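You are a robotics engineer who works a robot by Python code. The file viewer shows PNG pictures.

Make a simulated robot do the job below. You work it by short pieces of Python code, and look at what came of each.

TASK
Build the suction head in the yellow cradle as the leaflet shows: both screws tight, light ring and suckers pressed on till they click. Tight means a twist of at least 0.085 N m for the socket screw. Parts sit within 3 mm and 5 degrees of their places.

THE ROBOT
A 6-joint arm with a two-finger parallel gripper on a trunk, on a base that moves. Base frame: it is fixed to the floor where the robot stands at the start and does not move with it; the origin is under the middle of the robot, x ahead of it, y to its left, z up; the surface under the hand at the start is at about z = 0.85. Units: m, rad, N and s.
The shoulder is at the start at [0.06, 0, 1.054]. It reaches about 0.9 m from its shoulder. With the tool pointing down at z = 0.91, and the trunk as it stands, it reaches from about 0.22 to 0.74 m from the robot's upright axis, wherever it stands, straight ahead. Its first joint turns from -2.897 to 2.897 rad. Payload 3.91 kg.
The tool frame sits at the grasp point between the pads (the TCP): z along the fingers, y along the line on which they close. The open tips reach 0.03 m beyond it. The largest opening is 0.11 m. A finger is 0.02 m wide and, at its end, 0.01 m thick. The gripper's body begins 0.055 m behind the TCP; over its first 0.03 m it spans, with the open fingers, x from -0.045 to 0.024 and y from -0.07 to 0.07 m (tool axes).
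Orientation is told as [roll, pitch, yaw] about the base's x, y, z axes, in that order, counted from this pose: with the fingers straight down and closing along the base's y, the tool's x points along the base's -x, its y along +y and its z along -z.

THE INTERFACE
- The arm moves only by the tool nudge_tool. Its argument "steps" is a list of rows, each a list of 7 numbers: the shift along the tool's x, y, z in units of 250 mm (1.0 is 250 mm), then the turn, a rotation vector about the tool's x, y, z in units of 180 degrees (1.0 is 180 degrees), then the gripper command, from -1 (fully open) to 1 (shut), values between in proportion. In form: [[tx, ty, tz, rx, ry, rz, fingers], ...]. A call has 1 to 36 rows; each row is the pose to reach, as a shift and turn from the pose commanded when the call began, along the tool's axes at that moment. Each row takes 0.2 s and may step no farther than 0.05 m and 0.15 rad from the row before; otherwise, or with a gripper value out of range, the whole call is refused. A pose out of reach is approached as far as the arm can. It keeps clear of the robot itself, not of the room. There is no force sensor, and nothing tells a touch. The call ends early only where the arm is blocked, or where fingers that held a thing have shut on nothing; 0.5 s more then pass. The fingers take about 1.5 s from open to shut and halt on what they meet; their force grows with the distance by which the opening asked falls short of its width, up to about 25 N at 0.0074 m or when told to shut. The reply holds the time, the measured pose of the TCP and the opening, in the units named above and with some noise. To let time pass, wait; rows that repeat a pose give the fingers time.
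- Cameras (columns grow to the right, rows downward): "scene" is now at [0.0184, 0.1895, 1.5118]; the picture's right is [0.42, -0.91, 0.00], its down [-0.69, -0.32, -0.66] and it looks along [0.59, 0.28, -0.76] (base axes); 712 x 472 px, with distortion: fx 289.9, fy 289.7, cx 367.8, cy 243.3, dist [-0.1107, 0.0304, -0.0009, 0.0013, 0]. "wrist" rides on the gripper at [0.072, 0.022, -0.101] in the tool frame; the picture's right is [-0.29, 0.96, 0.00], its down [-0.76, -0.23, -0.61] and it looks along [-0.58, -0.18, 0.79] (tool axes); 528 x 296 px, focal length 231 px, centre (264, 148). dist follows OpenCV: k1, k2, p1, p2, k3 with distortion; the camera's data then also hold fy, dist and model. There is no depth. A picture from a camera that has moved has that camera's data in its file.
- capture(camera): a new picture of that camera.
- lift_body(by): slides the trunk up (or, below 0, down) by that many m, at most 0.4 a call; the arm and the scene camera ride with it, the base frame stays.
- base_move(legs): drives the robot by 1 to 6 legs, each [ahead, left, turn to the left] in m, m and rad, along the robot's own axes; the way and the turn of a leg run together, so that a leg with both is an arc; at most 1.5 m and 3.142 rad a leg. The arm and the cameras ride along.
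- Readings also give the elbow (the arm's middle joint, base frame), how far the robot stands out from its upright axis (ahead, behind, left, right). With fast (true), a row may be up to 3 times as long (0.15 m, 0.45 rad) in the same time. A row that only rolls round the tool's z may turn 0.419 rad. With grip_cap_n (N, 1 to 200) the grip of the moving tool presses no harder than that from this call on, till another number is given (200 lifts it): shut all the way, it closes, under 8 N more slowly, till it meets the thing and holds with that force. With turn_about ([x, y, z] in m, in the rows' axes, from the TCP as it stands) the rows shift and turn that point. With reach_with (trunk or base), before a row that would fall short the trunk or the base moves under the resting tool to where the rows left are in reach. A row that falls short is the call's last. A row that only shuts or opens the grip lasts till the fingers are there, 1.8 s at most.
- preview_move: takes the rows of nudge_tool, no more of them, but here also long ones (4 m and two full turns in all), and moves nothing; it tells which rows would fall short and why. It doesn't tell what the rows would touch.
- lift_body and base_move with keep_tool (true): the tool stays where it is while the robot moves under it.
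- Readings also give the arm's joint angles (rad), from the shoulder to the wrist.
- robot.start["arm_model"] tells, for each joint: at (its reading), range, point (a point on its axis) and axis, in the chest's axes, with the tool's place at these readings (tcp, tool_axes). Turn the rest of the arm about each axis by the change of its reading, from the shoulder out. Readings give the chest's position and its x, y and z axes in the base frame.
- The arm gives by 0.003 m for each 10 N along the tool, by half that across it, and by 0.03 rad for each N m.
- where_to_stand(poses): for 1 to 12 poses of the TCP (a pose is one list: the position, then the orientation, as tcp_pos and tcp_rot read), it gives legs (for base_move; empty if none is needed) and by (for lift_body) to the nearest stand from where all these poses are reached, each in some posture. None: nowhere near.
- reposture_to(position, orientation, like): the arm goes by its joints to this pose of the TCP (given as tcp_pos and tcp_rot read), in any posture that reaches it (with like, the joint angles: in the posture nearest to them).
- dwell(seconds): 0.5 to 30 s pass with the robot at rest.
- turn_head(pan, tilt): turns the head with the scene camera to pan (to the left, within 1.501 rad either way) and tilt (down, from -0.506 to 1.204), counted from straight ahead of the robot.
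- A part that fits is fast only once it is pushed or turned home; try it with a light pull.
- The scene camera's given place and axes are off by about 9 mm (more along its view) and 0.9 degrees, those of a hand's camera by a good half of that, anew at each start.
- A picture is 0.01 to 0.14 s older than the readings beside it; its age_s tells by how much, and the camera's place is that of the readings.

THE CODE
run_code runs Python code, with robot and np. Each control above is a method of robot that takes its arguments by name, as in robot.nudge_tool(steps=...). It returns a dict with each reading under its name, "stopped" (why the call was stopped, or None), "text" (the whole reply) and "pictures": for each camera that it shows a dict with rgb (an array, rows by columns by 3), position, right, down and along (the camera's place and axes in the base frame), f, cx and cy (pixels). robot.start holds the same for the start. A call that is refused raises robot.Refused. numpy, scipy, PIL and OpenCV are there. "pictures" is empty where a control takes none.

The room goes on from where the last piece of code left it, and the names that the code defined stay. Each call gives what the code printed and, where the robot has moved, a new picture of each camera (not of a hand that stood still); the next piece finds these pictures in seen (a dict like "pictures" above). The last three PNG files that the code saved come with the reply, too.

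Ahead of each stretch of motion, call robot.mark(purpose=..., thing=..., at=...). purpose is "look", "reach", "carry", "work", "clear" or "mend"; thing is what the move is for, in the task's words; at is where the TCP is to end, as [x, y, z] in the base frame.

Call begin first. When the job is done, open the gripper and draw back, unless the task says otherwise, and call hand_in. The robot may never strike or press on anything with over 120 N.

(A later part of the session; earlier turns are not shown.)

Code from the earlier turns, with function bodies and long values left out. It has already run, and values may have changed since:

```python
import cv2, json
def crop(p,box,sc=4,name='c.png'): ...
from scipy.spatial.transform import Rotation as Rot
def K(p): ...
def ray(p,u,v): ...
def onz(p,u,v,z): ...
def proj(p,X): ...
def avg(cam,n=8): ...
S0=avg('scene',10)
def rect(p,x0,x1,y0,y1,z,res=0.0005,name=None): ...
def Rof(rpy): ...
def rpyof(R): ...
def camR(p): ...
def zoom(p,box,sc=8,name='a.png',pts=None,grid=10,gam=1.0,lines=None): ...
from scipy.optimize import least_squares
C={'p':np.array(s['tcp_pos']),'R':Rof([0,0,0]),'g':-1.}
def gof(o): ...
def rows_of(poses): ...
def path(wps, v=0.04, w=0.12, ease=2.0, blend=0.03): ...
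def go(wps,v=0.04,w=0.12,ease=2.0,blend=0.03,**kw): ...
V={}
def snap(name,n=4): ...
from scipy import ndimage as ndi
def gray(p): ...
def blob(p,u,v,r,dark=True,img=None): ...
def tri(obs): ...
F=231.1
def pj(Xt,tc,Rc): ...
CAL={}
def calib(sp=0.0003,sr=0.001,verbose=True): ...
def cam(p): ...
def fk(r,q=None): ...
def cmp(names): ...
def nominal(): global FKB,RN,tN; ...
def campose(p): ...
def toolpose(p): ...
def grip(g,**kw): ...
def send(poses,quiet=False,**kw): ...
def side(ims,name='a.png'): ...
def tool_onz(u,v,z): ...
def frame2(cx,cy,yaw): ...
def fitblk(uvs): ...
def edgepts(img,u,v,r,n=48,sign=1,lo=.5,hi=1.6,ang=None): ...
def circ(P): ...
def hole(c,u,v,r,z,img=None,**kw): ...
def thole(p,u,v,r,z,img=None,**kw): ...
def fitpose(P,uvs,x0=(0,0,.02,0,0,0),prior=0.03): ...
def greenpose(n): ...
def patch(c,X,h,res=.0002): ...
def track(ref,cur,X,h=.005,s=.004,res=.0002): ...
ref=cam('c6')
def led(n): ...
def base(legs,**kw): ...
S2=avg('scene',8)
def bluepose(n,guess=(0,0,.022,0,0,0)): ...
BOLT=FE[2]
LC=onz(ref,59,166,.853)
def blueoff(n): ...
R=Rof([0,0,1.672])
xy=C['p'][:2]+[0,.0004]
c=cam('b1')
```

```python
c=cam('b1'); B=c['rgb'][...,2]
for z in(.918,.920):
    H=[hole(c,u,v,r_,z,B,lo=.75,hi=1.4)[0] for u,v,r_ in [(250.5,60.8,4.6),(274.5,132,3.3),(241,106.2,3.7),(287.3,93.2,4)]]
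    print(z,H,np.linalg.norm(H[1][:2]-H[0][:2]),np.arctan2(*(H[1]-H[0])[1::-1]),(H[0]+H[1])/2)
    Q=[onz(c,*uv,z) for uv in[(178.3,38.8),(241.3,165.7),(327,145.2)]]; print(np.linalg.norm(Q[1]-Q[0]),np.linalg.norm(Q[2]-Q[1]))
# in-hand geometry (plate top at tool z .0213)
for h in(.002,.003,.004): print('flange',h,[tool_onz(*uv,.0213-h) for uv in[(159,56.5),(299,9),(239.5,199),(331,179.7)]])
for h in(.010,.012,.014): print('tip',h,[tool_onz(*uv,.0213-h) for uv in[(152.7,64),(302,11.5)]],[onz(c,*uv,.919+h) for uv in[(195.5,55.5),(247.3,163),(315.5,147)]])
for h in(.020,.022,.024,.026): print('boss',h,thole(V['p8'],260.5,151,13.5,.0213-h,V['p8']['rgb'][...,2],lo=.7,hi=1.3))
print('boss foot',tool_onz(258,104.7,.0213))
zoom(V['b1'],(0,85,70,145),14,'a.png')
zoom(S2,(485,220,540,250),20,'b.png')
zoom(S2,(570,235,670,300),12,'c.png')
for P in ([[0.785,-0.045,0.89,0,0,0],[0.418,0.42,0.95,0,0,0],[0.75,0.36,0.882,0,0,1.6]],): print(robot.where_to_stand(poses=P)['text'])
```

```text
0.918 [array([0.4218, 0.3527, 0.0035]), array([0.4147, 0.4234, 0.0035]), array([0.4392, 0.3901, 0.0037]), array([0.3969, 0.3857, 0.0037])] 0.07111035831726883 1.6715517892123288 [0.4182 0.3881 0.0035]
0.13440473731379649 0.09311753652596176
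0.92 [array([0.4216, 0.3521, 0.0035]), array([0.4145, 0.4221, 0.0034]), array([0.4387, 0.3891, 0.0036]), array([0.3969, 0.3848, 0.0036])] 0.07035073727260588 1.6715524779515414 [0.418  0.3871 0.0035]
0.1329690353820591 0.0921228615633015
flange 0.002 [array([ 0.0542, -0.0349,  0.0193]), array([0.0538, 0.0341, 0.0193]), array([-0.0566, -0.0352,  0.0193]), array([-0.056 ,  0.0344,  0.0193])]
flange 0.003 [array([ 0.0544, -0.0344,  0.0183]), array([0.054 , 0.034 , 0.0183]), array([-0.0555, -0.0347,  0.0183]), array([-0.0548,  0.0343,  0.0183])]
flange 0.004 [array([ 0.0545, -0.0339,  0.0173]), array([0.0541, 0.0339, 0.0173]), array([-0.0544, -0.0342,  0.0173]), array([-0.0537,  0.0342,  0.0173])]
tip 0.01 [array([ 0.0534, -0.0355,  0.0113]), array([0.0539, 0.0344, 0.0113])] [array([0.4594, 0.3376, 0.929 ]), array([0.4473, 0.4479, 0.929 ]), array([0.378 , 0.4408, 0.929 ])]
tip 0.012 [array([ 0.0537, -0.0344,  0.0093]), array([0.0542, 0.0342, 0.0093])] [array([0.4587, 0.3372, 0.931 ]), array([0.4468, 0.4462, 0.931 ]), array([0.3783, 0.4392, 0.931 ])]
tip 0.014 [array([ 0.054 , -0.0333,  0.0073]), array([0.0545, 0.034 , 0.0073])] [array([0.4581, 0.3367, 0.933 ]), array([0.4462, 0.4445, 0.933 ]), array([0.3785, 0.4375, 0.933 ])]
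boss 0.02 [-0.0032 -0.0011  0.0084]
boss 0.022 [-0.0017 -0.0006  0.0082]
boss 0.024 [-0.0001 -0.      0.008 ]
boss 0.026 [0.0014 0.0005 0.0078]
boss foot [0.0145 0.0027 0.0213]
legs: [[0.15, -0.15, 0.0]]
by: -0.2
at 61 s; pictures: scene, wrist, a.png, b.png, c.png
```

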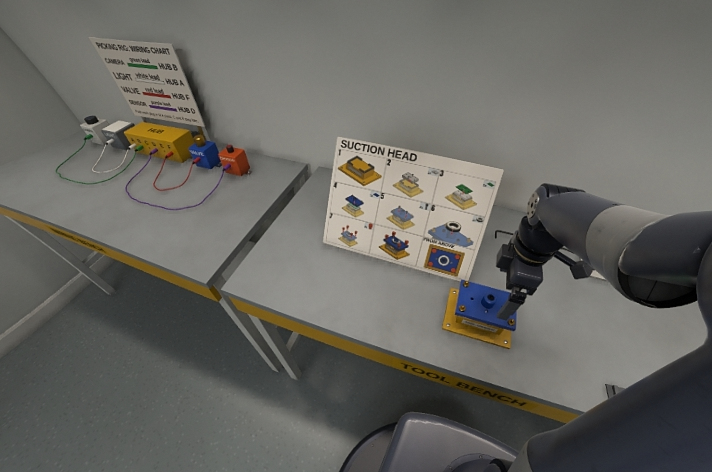

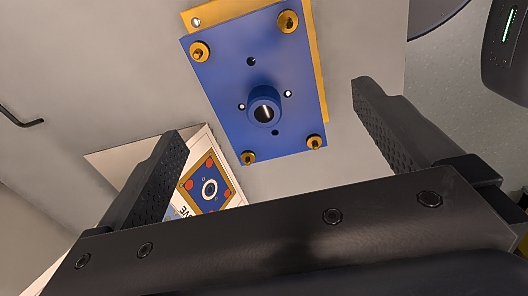

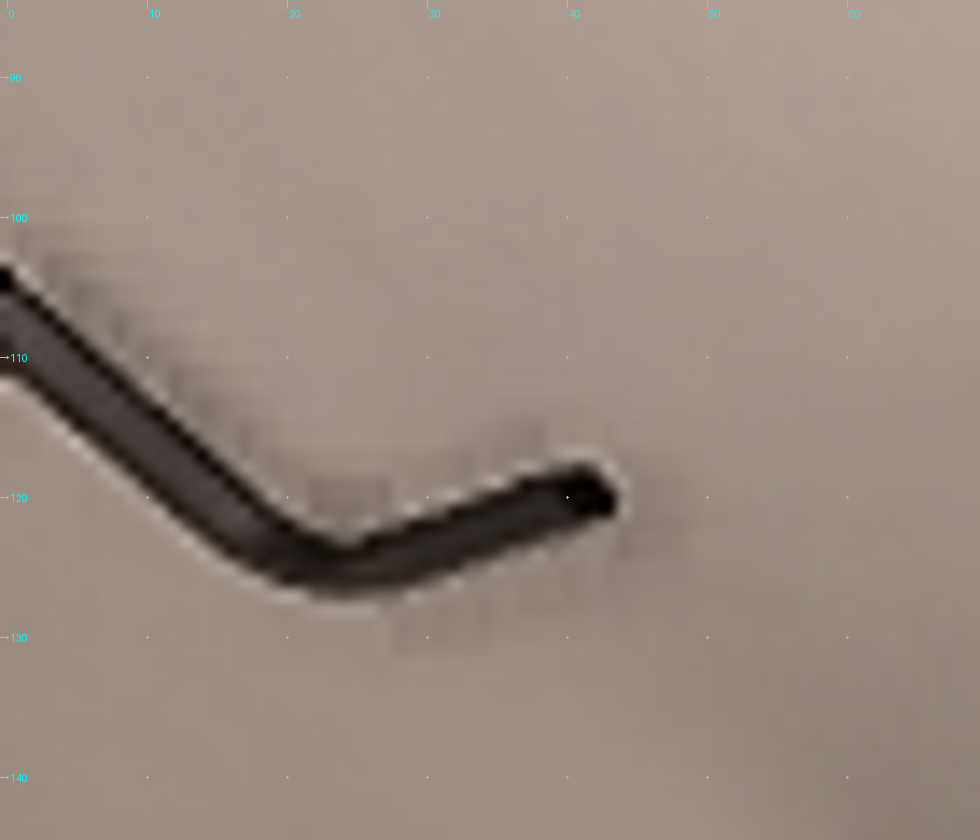

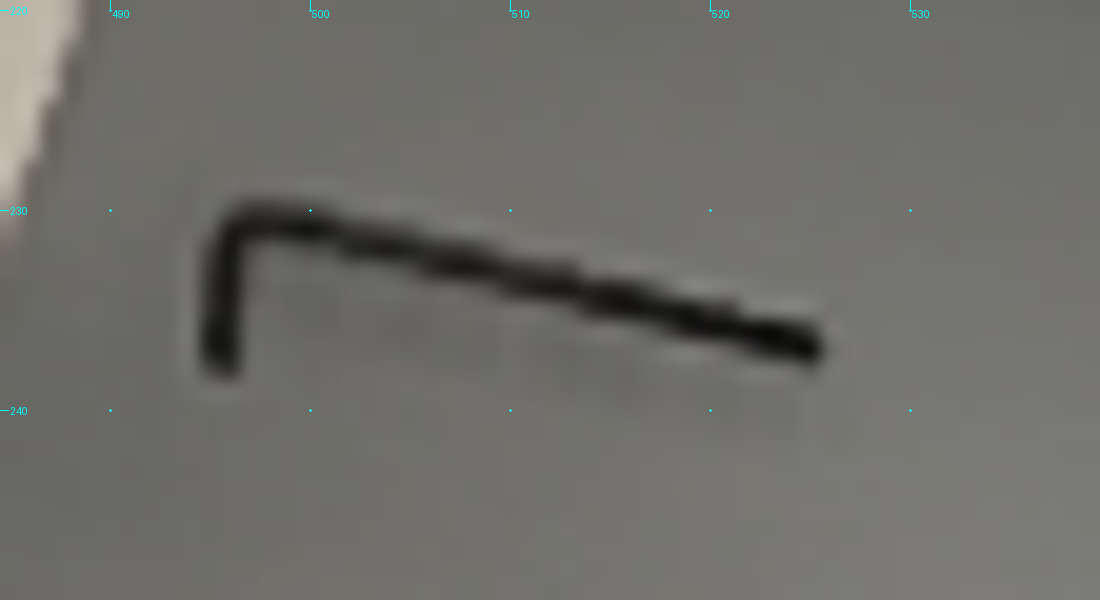

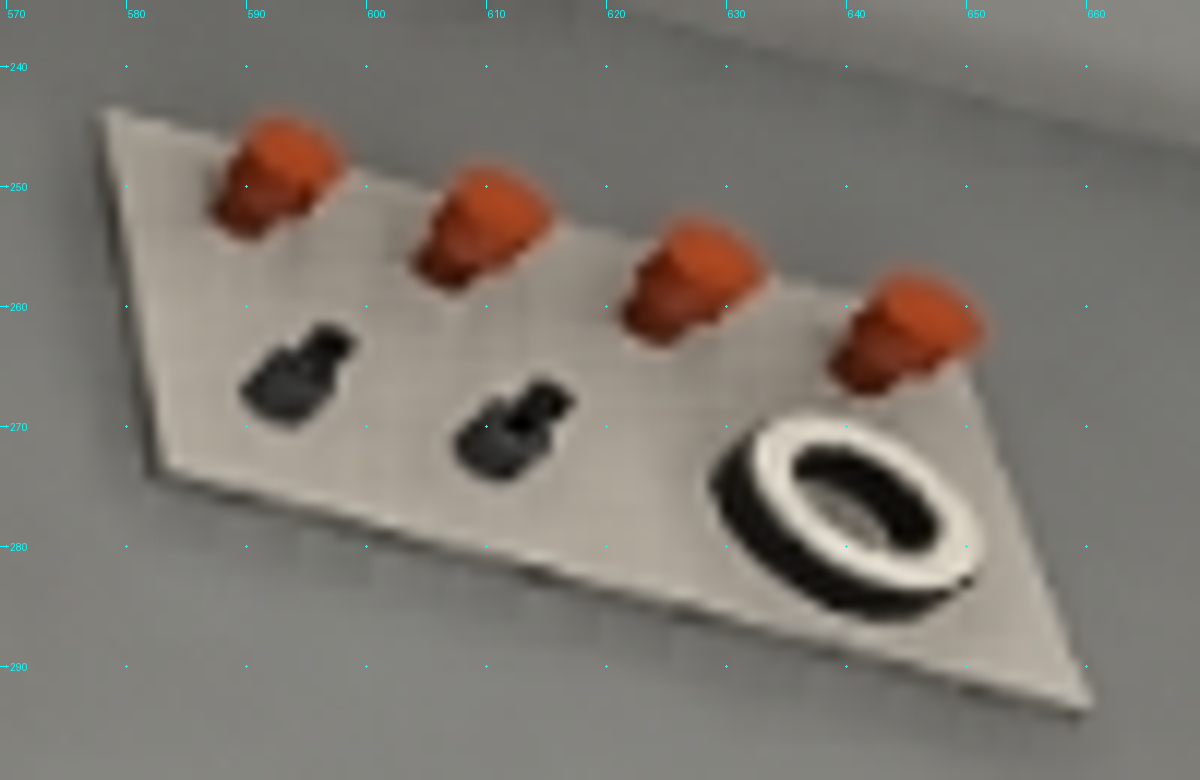

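```python
c1=cam('c1')
print('screws',[onz(c1,*uv,.856) for uv in[(97.5,195),(60.5,191.5)]],'suckers',[onz(c1,*uv,.856) for uv in[(108.7,219.5),(74.7,217),(40.5,214)]])
print([onz(S0,*uv,.856) for uv in[(488.7,236),(505.5,240.3),(490,222.5),(537.7,234.5)]])
robot.mark(purpose='reach',thing='first socket screw',at=[0.71,0.105,0.905])
r=base([[0.083,-0.243,0.093]]); snap('t0'); S3=avg('scene',6)
```

```text
screws [array([0.7107, 0.1022, 0.856 ]), array([0.7156, 0.0519, 0.856 ])] suckers [array([0.7705, 0.1091, 0.856 ]), array([0.7766, 0.0573, 0.856 ]), array([0.7813, 0.0067, 0.856 ])]
[array([0.7204, 0.0988, 0.856 ]), array([0.7247, 0.0469, 0.856 ]), array([0.7834, 0.1047, 0.856 ]), array([ 0.7958, -0.0479,  0.856 ])]
t: 63.3
tcp_pos: [0.5041, 0.1796, 1.0077]
tcp_rot: [-0.002, 0.004, 1.769]
opening: 0.1097
joint angles: [-0.18, 0.349, 0.0, 1.742, -0.003, 1.049, -1.487]
elbow: [0.237, 0.1057, 1.4059]
trunk travel left (down, up): [-0.494, 0.096]
robot x, y, heading: [0.0853, 0.0711, 0.099]
stands out: [0.498, 0.296, 0.296, 0.296]
chest position: [0.0845, 0.0725, 1.0537]
chest axes: [[0.9951, 0.0985, -0.0003], [-0.0985, 0.9951, -0.001], [0.0002, 0.001, 1.0]]
head pan, tilt: [0.433, 0.855]
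at 63 s; pictures: scene, wrist
```

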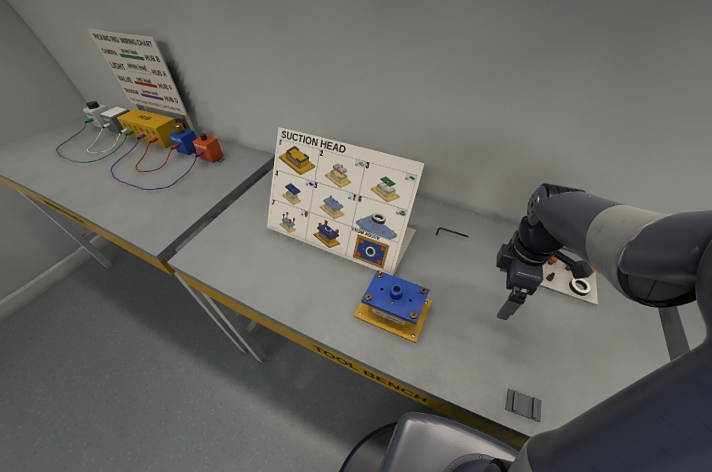

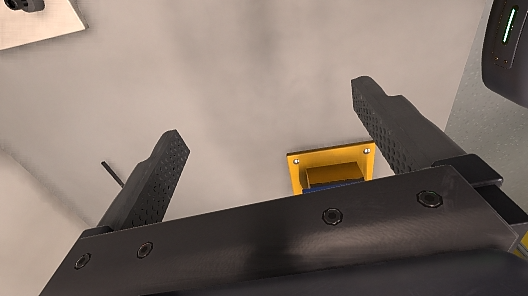

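```python
def tool_onx(u,v,x):
    d=CAL['Rc']@[(u-263.5)/F,(v-147.5)/F,1]; return CAL['tc']+d*(x-CAL['tc'][0])/d[0]
print([tool_onx(*uv,.0097) for uv in[(175.3,128.7),(166,131),(161,135.5),(155,146),(150,155),(147,159),(140,162)]])
print([tool_onx(*uv,.0097) for uv in[(290.2,96.2),(301,92.7),(306,94),(310,100),(315,115),(323.5,114.5),(331,137),(346,169)]])
r=go([([0.711,0.103,0.965],1.67,gof(0.03))],v=0.035,ease=3); snap('s1')
zoom(V['s1'],(120,0,340,150),6,'a.png',gam=.6)
```

```text
[array([ 0.0097, -0.0556,  0.0298]), array([ 0.0097, -0.0627,  0.0302]), array([ 0.0097, -0.0647,  0.0259]), array([ 0.0097, -0.0643,  0.0146]), array([ 0.0097, -0.0639,  0.006 ]), array([ 0.0097, -0.0644,  0.0026]), array([ 0.0097, -0.0684,  0.0013])]
[array([0.0097, 0.021 , 0.0305]), array([0.0097, 0.0276, 0.0311]), array([0.0097, 0.0301, 0.0277]), array([0.0097, 0.0311, 0.0195]), array([0.0097, 0.031 , 0.0032]), array([0.0097, 0.0348, 0.0017]), array([ 0.0097,  0.0342, -0.0169]), array([ 0.0097,  0.0349, -0.0367])]
t 66.2 cmd [0.711 0.103 0.965] [0.   0.   1.67] meas [0.7108, 0.1022, 0.9664] [-0.001, 0.008, 1.668] open 0.0302 stopped None
at 66 s; pictures: scene, wrist, a.png
```

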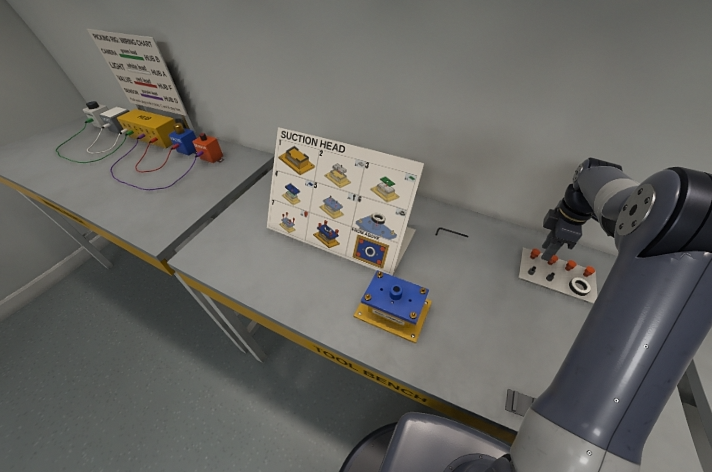

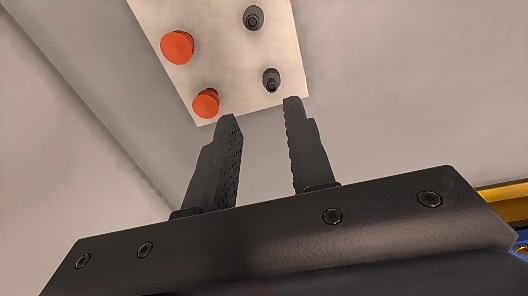

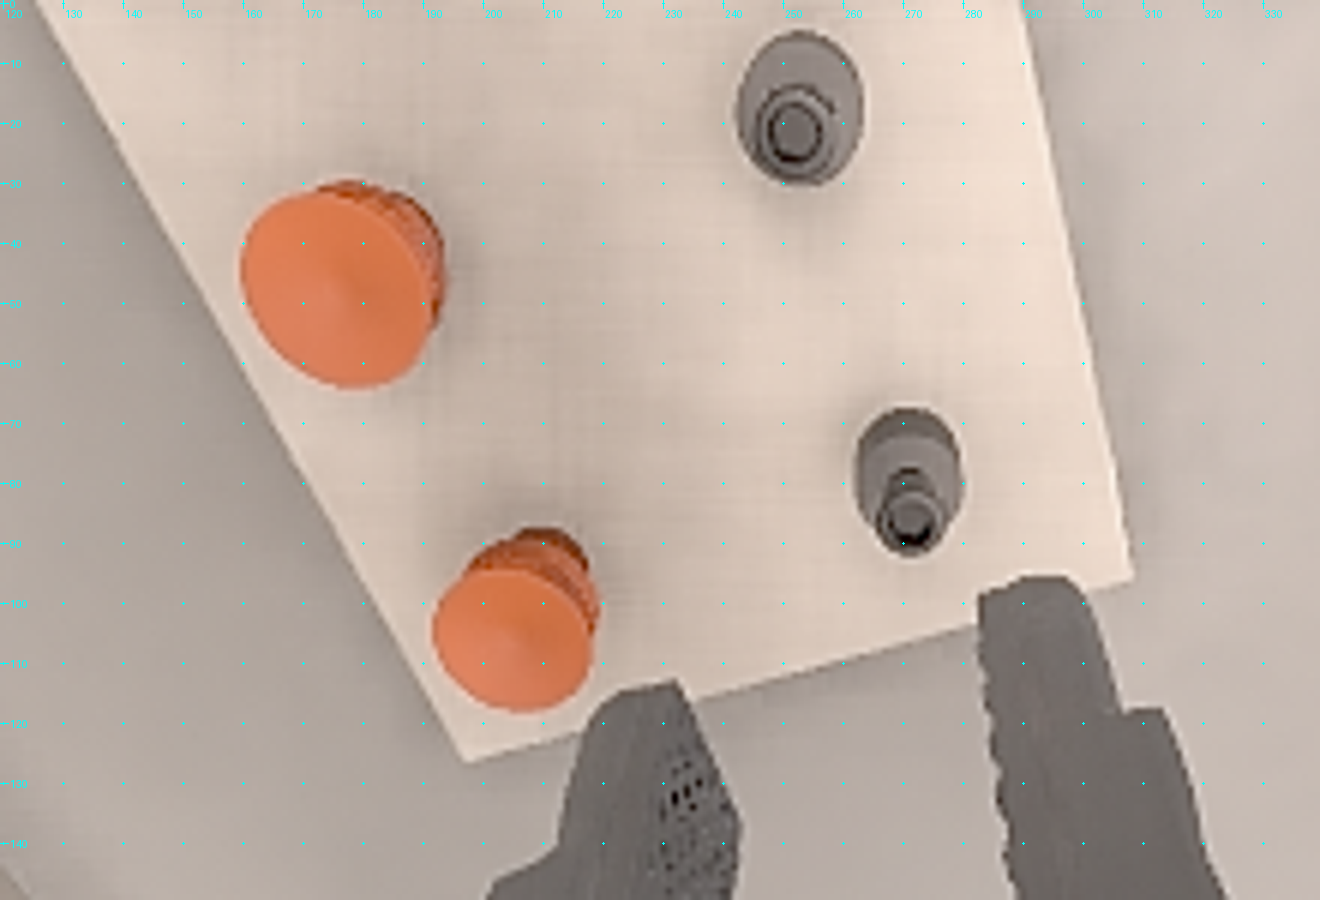

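```python
c=cam('s1')
for n,a,b in [('sc1',(89.3,207.5),(271.2,86.5)),('sc2',(49.5,204),(252,21.5)),('su2',(65,231),(176,47.5)),('su1',(100.5,232.5),(205,106.3)),('tray',(116.5,181.5),(308.5,95.7)),('hold1',(94,200.7),(270.8,79.5))]:
    print(n,tri([(c1,np.array(a)),(c,np.array(b))]))
def ring3(X,r,z,n=40): 
    a=np.linspace(0,2*np.pi,n); return np.stack([X[0]+r*np.cos(a),X[1]+r*np.sin(a),np.full(n,z)],1)
X=tri([(c1,np.array((89.3,207.5))),(c,np.array((271.2,86.5)))])[0]
Ls=[ring3(X,.005,X[2]),ring3(X,.005,X[2]-.009),ring3(X,.0085,.87),ring3(X,.0085,.857)]
side([zoom(c,(255,60,290,100),18,None,gam=.5,lines=[proj(c,L) for L in Ls]),zoom(c1,(78,183,113,218),20,None,gam=.5,lines=[proj(c1,L) for L in Ls])])
side([zoom(c,(255,60,290,100),18,None,gam=.5),zoom(c,(235,0,270,40),18,None,gam=.5)],'b.png')
```

```text
sc1 (array([0.7049, 0.106 , 0.8816]), [array([-0.27, -0.29]), array([-0.29,  0.59])])
sc2 (array([0.7094, 0.0561, 0.882 ]), [array([-0.29, -0.2 ]), array([-0.27,  0.6 ])])
su2 (array([0.7687, 0.0618, 0.8842]), [array([-0.53, -0.58]), array([-0.57,  1.49])])
su1 (array([0.7644, 0.1115, 0.8827]), [array([-0.02, -0.03]), array([-0.03,  0.06])])
tray (array([0.6727, 0.1328, 0.8565]), [array([-0.35, -0.38]), array([-0.36,  0.65])])
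hold1 (array([0.7051, 0.1051, 0.8695]), [array([-0.52, -0.54]), array([-0.54,  1.08])])
at 66 s; pictures: a.png, b.png
```

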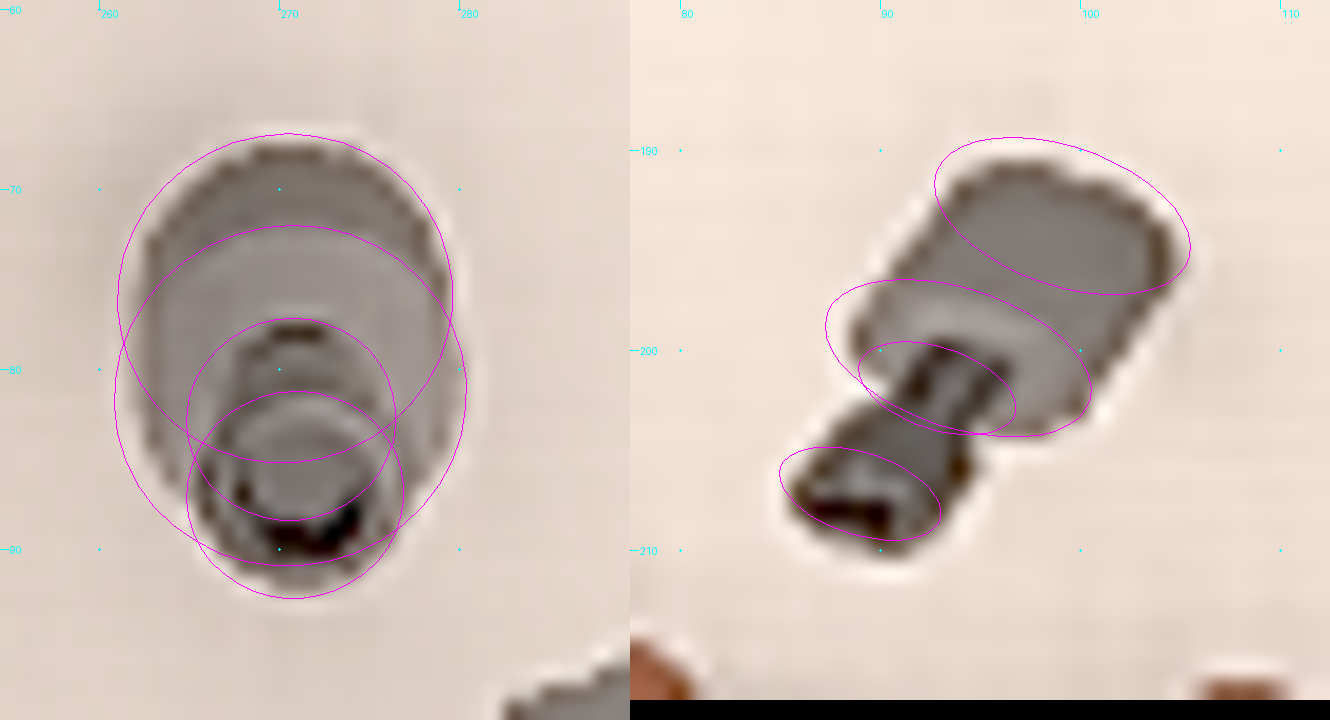

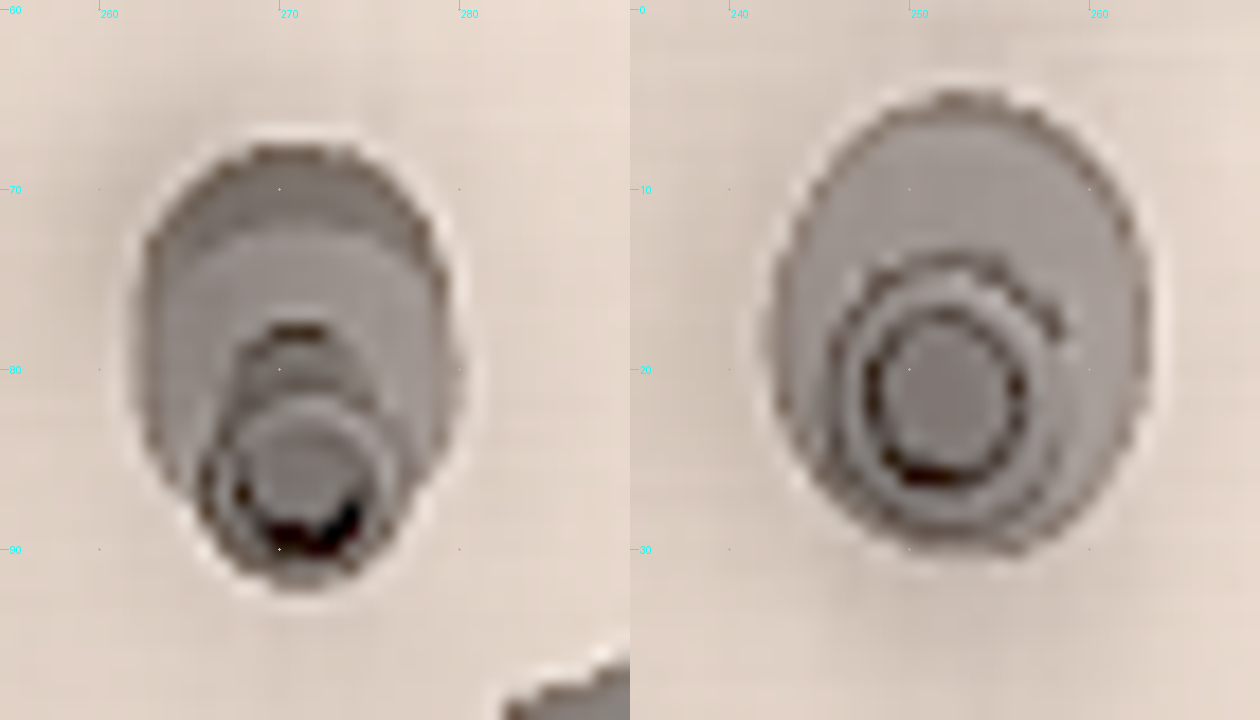

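```python
X=onz(c,271.2,86.5,.882); print(X,c['t'])
tgt=X+[0,0,.04]
r=go([([tgt[0],tgt[1],0.935],None,gof(0.024)),(tgt,None,None)],v=0.015,ease=2,blend=.008); snap('s2')
c=cam('s2'); print(c['t'],proj(c,X))
zoom(c,(225,75,305,145),14,'a.png',gam=.5,lines=[proj(c,ring3(X,.005,X[2]))])
```

```text
[0.7046 0.1053 0.882 ] [0.7116 0.1027 0.9672]
t 67.5 cmd [0.7046 0.1053 0.922 ] [0.   0.   1.67] meas [0.7041, 0.1034, 0.9248] [0.0, 0.01, 1.668] open 0.0239 stopped None
[0.704  0.1038 0.9253] [[261.3021 111.5863]]
at 68 s; pictures: scene, wrist, a.png
```

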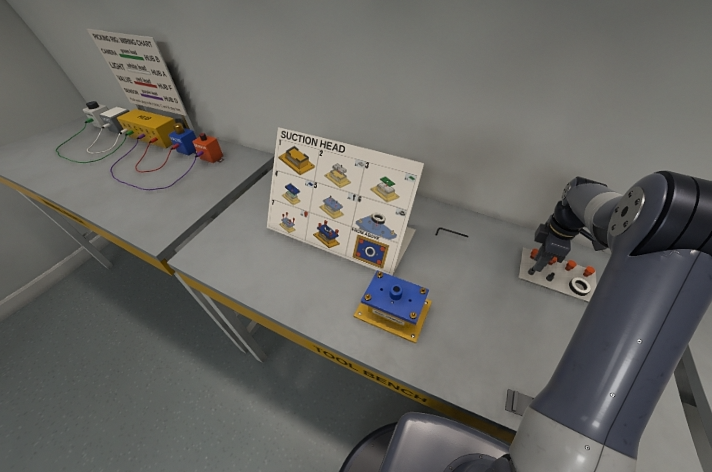

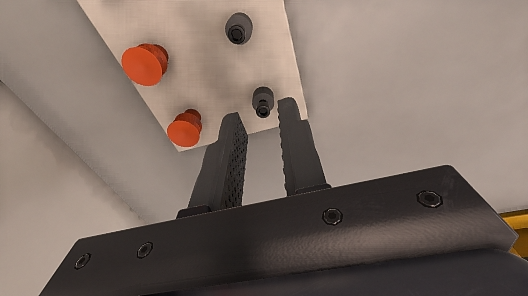

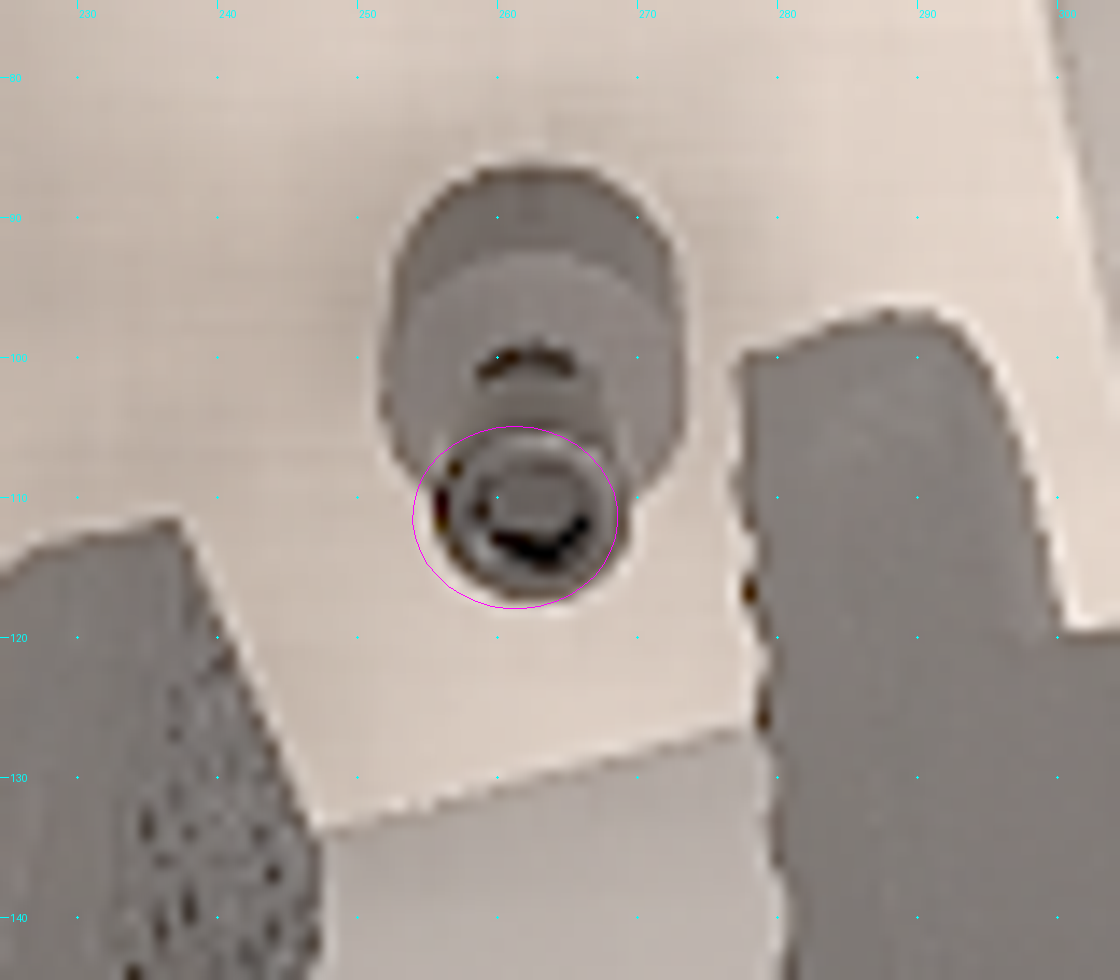

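```python
X2=tri([(cam('s1'),np.array((271.2,86.5))),(c,np.array((262.6,111.2)))]); print(X2)
X=onz(c,262.6,111.2,.882); print(X)
def rebase(dp=(0,0,0),dr=(0,0,0)):
    C['p']=C['p']+np.array(dp); C['R']=Rot.from_rotvec(dr).as_matrix()@C['R']
rebase((-.0004,-.001,.002),(-.001,.005,0))
r=go([([X[0],X[1],0.9025],1.67,None)],v=0.008,ease=1); snap('s3')
r=grip(1.0); snap('s4'); cmp(['s3','s4'])
side([zoom(V[n],(225,85,305,155),9,None,gam=.5) for n in('s3','s4')])
```

```text
(array([0.7045, 0.1075, 0.8774]), [array([0.42, 0.15]), array([-0.5 , -0.18])])
[0.7036 0.1052 0.882 ]
t 68.6 cmd [0.7036 0.1052 0.9025] [0.   0.   1.67] meas [0.7036, 0.1044, 0.9022] [-0.005, 0.006, 1.67] open 0.0239 stopped None
t 69.4 cmd [0.7036 0.1052 0.9025] [0.   0.   1.67] meas [0.7037, 0.1044, 0.9024] [-0.005, 0.006, 1.67] open 0.0083 stopped None
s3 
 cmd [0.7036 0.1052 0.9025] [0.   0.   1.67] 
 tcp [0.7036, 0.1044, 0.9022] [-0.005, 0.006, 1.67] 
 cam [0.7042 0.1045 0.902 ] [-0.0062  0.0052  1.6697] 
 fk  [0.705  0.1037 0.9023] [-0.0072  0.0049  1.6698] 0.027
s4 
 cmd [0.7036 0.1052 0.9025] [0.   0.   1.67] 
 tcp [0.7037, 0.1044, 0.9024] [-0.005, 0.006, 1.67] 
 cam [0.7043 0.1045 0.9021] [-0.0049  0.0053  1.6697] 
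 fk  [0.7048 0.1037 0.9018] [-0.0043  0.0047  1.6698] 0.031
at 69 s; pictures: scene, wrist, a.png
```

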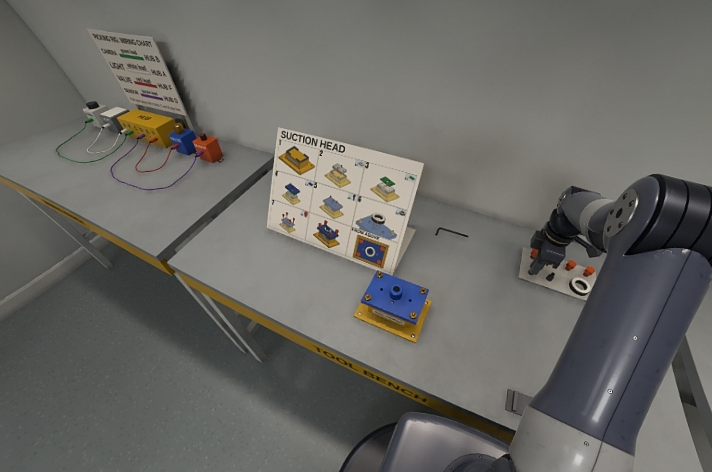

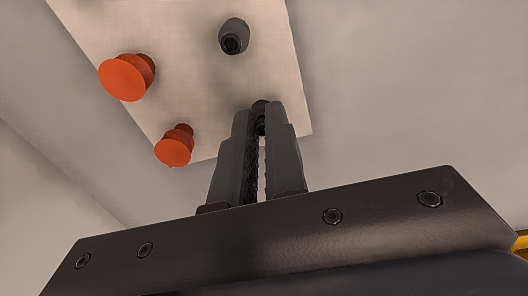

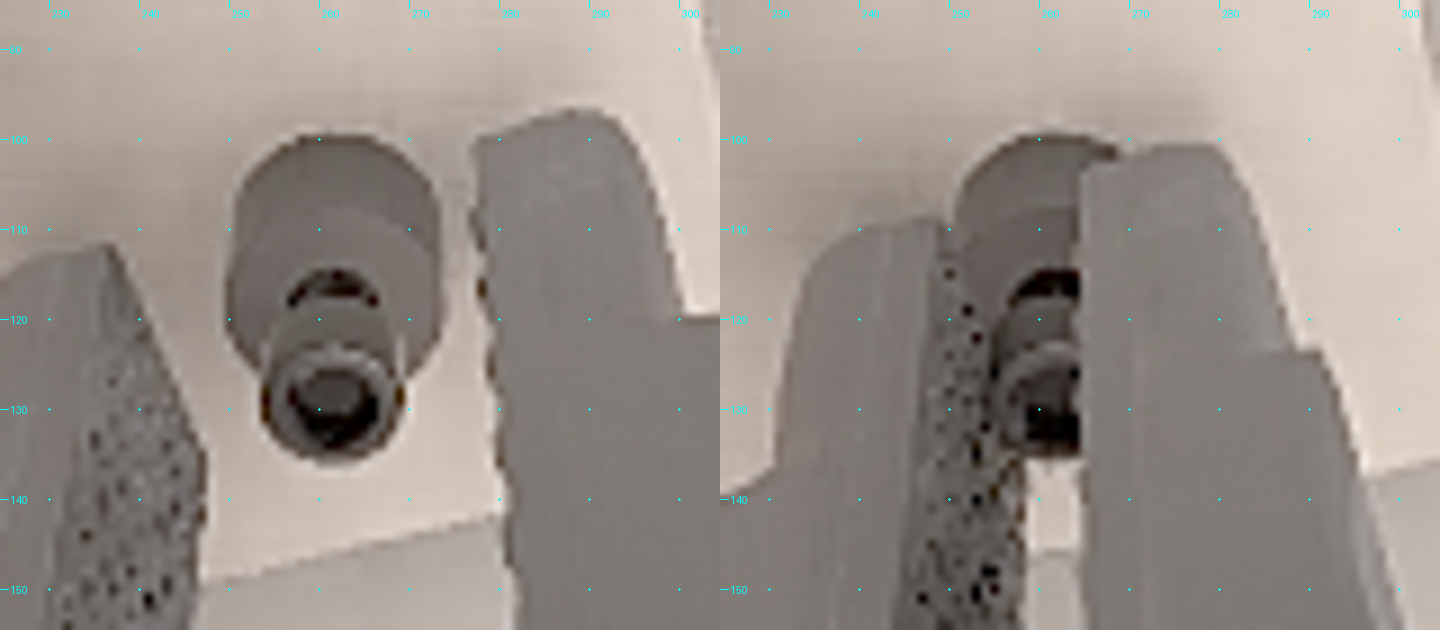

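```python
print([tool_onz(261.5,129.5,z) for z in(.018,.019,.020,.021)], tri([(cam('s1'),np.array((252,21.5))),(cam('s3'),blob(V['s3'],230.5,43.5,7))]))
PC=np.array([.4178,.3865]); PY=1.6712; ZP=.9195
def PF(a,b,z=ZP): return np.array([PC[0]+a*np.cos(PY)-b*np.sin(PY),PC[1]+a*np.sin(PY)+b*np.cos(PY),z])
HA=PF(-.0351,0);HB=PF(.0351,0); print(HA,HB)
robot.mark(purpose='carry',thing='first socket screw into its hole',at=[float(HA[0]),float(HA[1]),0.953])
p=C['p']
P1=path([([p[0],p[1],0.925],None,None),([p[0]-.01,p[1]+.01,0.96],None,None),([HA[0]+.02,HA[1]-.02,0.995],2.25,None),([HA[0],HA[1],0.985],2.3,None)],v=0.033,ease=4,blend=.008)
r=send(P1); snap('s5'); c=cam('s5')
zoom(c,(150,0,390,180),5,'a.png',gam=.6,pts=proj(c,[HA,HB]))
zoom(c,(225,75,305,145),12,'b.png',gam=.5)
```

```text
[array([0.    , 0.0002, 0.018 ]), array([-0.0006,  0.    ,  0.019 ]), array([-0.0012, -0.0002,  0.02  ]), array([-0.0019, -0.0004,  0.021 ])] (array([0.7083, 0.054 , 0.8937]), [array([-0.09, -0.11]), array([0.14, 0.15])])
[0.4213 0.3516 0.9195] [0.4143 0.4214 0.9195]
t 73.9 cmd [0.4213 0.3516 0.985 ] [0.  0.  2.3] meas [0.4206, 0.3544, 0.9804] [-0.006, 0.002, 2.301] open 0.0083 stopped None
at 74 s; pictures: scene, wrist, a.png, b.png
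```

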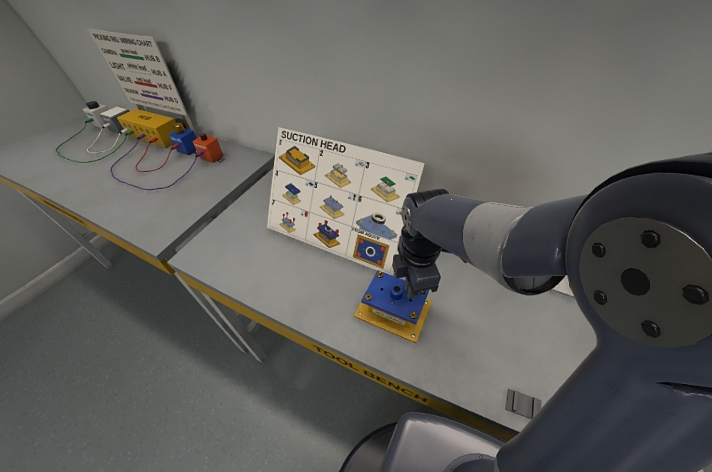

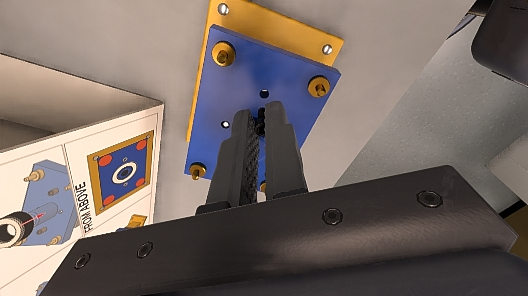

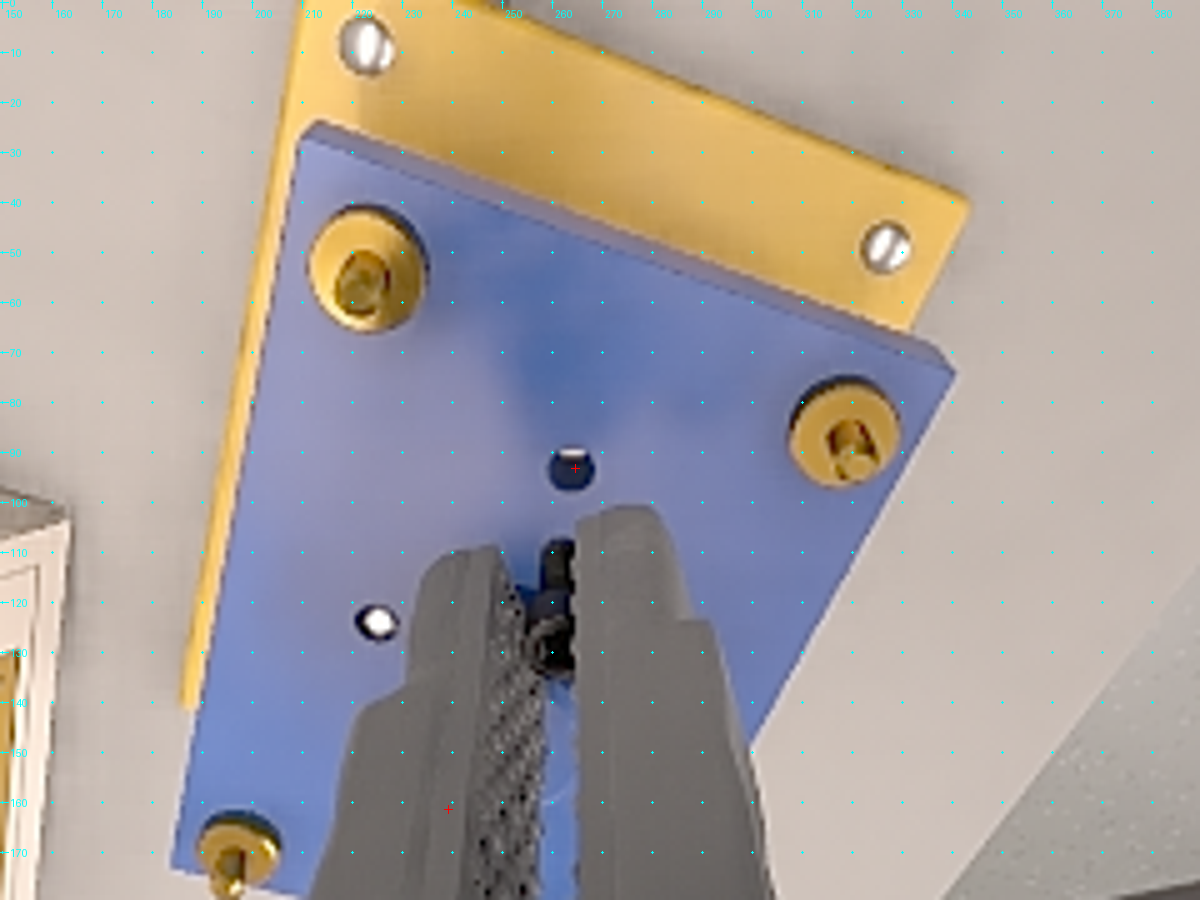

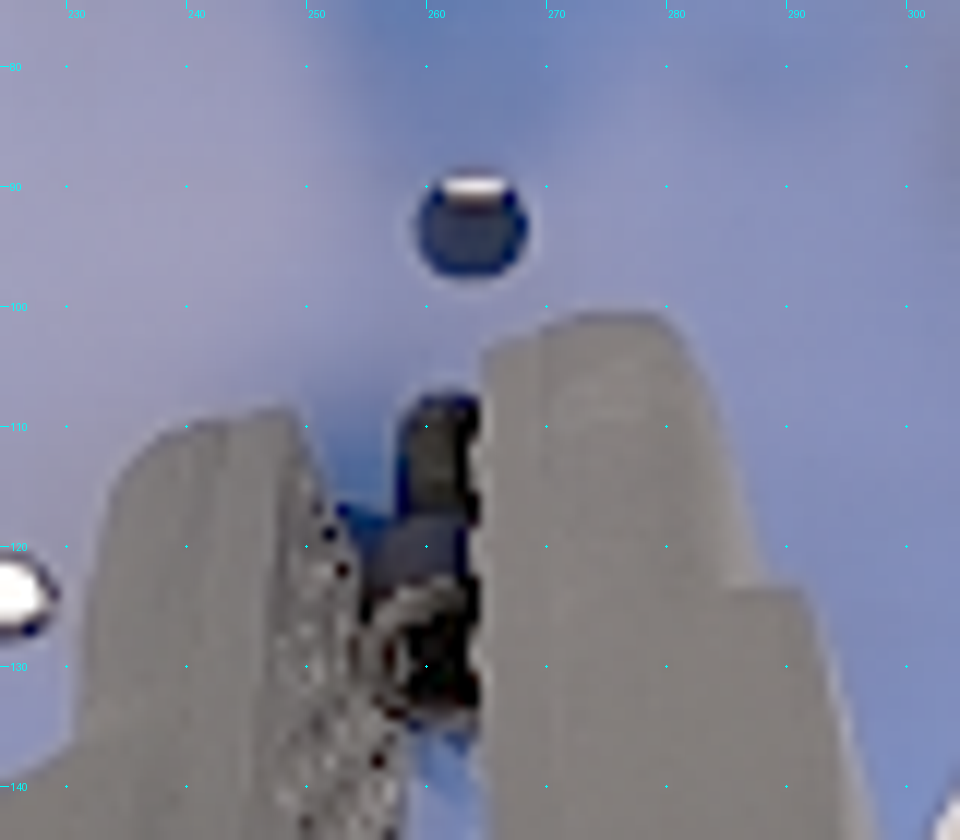

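```python
def gmask(o,extra=None):
    m=np.zeros((296,528),np.uint8)
    for sg in(-1,1):
        for (t,z0,z1) in[(.0115,0,.031),(.016,-.06,.004)]:
            P=np.array([[x,sg*(o/2+y),z] for x in(-.0105,.0105) for y in(0,t) for z in(z0,z1)])
            cv2.fillConvexPoly(m,cv2.convexHull(pj(P,CAL['tc'],CAL['Rc']).astype(np.int32)),1)
    cv2.fillPoly(m,[np.array([(35,296),(76,226),(452,150),(505,175),(528,215),(528,296)],np.int32)],1)
    if extra is not None: cv2.fillConvexPoly(m,cv2.convexHull(pj(extra,CAL['tc'],CAL['Rc']).astype(np.int32)),1)
    return cv2.dilate(m,np.ones((9,9),np.uint8))
PM=dict(a=.0662,b=.046,na=.0542,nb=.0342,nr=.009,nh=.004)
def platepts(o,M,skip=()):
    P=[];N=[];S=[];Kk=[]
    for ax,sg in[(0,1),(0,-1),(1,1),(1,-1)]:
        h=(M['a'],M['b']); n=np.zeros(3);n[ax]=sg; facing=o[ax]*sg>(.0662,.046)[ax]
        for s_ in np.linspace(-.93,.93,40 if ax==1 else 28):
            p=np.zeros(3);p[ax]=sg*h[ax];p[1-ax]=s_*h[1-ax];p[2]=-.01 if facing else 0
            P.append(p);N.append(n);S.append(-1)
    for i,(sa,sb) in enumerate([(-1,-1),(-1,1),(1,-1),(1,1)]):
        if i in skip: continue
        for t in np.linspace(0,2*np.pi,32,endpoint=False):
            n=np.array([np.cos(t),np.sin(t),0]); facing=(o-np.array([sa*.0542,sb*.0342,0])-n*.009)@n>0
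            P.append(np.array([sa*M['na'],sb*M['nb'],M['nh']])+n*M['nr']);N.append(n);S.append(2 if facing else 1)
    return np.array(P),np.array(N),np.array(S)
def plate(n,extra=None,skip=(),free=False,show=None,quiet=False):
    """returns corrected tool pose (t,R) in the fixed plate-anchored world"""
    p=V[n]; t,R=toolpose(p); m=gmask(p['r']['opening'],extra); I=p['rgb']; Rp=Rot.from_euler('z',PY).as_matrix(); tp=np.r_[PC,ZP]
    f1=I[...,2]-I[...,0]; f2=-I[...,0]
    o=(t+R@CAL['tc']-tp)@Rp; x=np.zeros(6+6); keys=list(PM)
    def pts(x):
        M={k:PM[k]+x[6+i] for i,k in enumerate(keys)}; P,N,S=platepts(o,M,skip) if free or not hasattr(pts,'c') else pts.c; pts.c=(P,N,S)
        RR=Rot.from_rotvec(x[3:6]).as_matrix()@R; g=lambda P:pj((P@Rp.T+tp-t-x[:3])@RR,CAL['tc'],CAL['Rc'])
        return g,P,N,S
    for it,rg in enumerate((5,2.5,2)):
        g,P,N,S=pts(x); uv=g(P); T=np.cross([0,0,1],N); tg=g(P+T*1e-4)-uv; nn=np.stack([tg[:,1],-tg[:,0]],1); nn/=np.linalg.norm(nn,axis=1)[:,None]; nn*=np.sign(((g(P+N*1e-4)-uv)*nn).sum(1))[:,None]
        ok=(uv[:,0]>4)&(uv[:,0]<523)&(uv[:,1]>4)&(uv[:,1]<291); ui=np.clip(uv,0,[527,295]).astype(int); ok&=m[ui[:,1],ui[:,0]]==0
        ss=np.arange(-rg-1.5,rg+1.51,.1); Q=uv[:,None]+ss[None,:,None]*nn[:,None]
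        pr=np.where((S>=1)[:,None],ndi.map_coordinates(f2,[Q[...,1],Q[...,0]],order=1,mode='nearest'),0)+np.where((S!=2)[:,None],ndi.map_coordinates(f1,[Q[...,1],Q[...,0]],order=1,mode='nearest'),0)
        gr=(ndi.gaussian_filter1d(pr,7,axis=1,order=1,mode='nearest')*10*np.sign(S)[:,None])[:,15:-15]; k=gr.argmax(1); ok&=(gr.max(1)>10)&(k>0)&(k<gr.shape[1]-1)
        E=uv+ss[15:-15][k][:,None]*nn
        def res(x):
            g,P,N,S=pts(x); e=((g(P)-E)*nn).sum(1)[ok]/.5; e=np.sign(e)*np.sqrt(np.log1p(e*e))
            return np.r_[e*.7,x[:3]/.002,x[3:5]/.001,x[5]/.003,x[6:]/(.001 if free else 1e-6)]
        o_=least_squares(res,x,x_scale=.001); x=o_.x
    RR=Rot.from_rotvec(x[3:6]).as_matrix()@R
    if not quiet: print(n,'pts',ok.sum(),'rms',round(float(np.std(o_.fun[:ok.sum()])*.5/.7),2),'corr',x[:6],'tool',t+x[:3],rpyof(RR), x[6:] if free else '')
    if show: zoom(p,(130,0,400,220),5,show,pts=E[ok],gam=.7,grid=20)
    p['pt'],p['pR']=t+x[:3],RR; p['px']=x
    return t+x[:3],RR
def pcam(n):
    p=V[n]; t,R=p['pt'],p['pR']; Rc=R@CAL['Rc']
    return dict(rgb=p['rgb'],position=t+R@CAL['tc'],right=Rc[:,0],down=Rc[:,1],along=Rc[:,2],f=F,cx=263.5,cy=147.5,t=t,R=R)
for n in('b1','p8','s5'): plate(n,free=True); plate(n,show='a.png')
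c=pcam('s5'); print('hole A seen',onz(c,263.8,93.1,ZP),HA)
c=pcam('b1'); print([hole(c,u,v,r_,ZP,c['rgb'][...,2],lo=.75,hi=1.4)[0] for u,v,r_ in [(250.5,60.8,4.6),(274.5,132,3.3)]],HA,HB)
for z in(.040,.042,.044,.046): print(z,tool_onz(261.7,107,z))
```

```text
b1 pts 252 rms 0.22 corr [-0.0003 -0.0007 -0.0005 -0.0001 -0.0002 -0.0023] tool [0.4159 0.3708 1.0082] [-0.0015  0.0028  1.6678] [ 0.      0.0001  0.0002 -0.     -0.0018  0.0006]
b1 pts 186 rms 0.38 corr [-0.0002 -0.0007 -0.0008  0.0001  0.0002 -0.0016] tool [0.4161 0.3708 1.0079] [-0.0011  0.0025  1.6685] 
p8 pts 105 rms 0.23 corr [-0.0006 -0.0006 -0.0004 -0.0002  0.     -0.0022] tool [0.4177 0.3865 0.9413] [-0.0016  0.0034  1.6685] [-0.0001  0.0003  0.      0.0001 -0.0018  0.0008]
p8 pts 62 rms 0.31 corr [-0.0006  0.0014 -0.0011 -0.0002  0.     -0.0007] tool [0.4176 0.3885 0.9406] [-0.0016  0.0034  1.6701] 
s5 pts 175 rms 0.21 corr [-0.0004 -0.0005 -0.0002  0.      0.     -0.0026] tool [0.4211 0.3546 0.9809] [-0.006   0.0022  2.2981] [ 0.0003 -0.     -0.0001 -0.0003 -0.0017  0.0004]
s5 pts 122 rms 0.37 corr [-0.0005 -0.0001 -0.     -0.0001  0.     -0.0023] tool [0.4211 0.355  0.981 ] [-0.006   0.0022  2.2984] 
hole A seen [0.4214 0.3516 0.9195] [0.4213 0.3516 0.9195]
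[array([0.4213, 0.3514, 0.0035]), array([0.4144, 0.4213, 0.0034])] [0.4213 0.3516 0.9195] [0.4143 0.4214 0.9195]
0.04 [0.0031 0.0011 0.04  ]
0.042 [0.0021 0.0008 0.042 ]
0.044 [0.001  0.0005 0.044 ]
0.046 [0.     0.0001 0.046 ]
at 74 s; pictures: a.png
```

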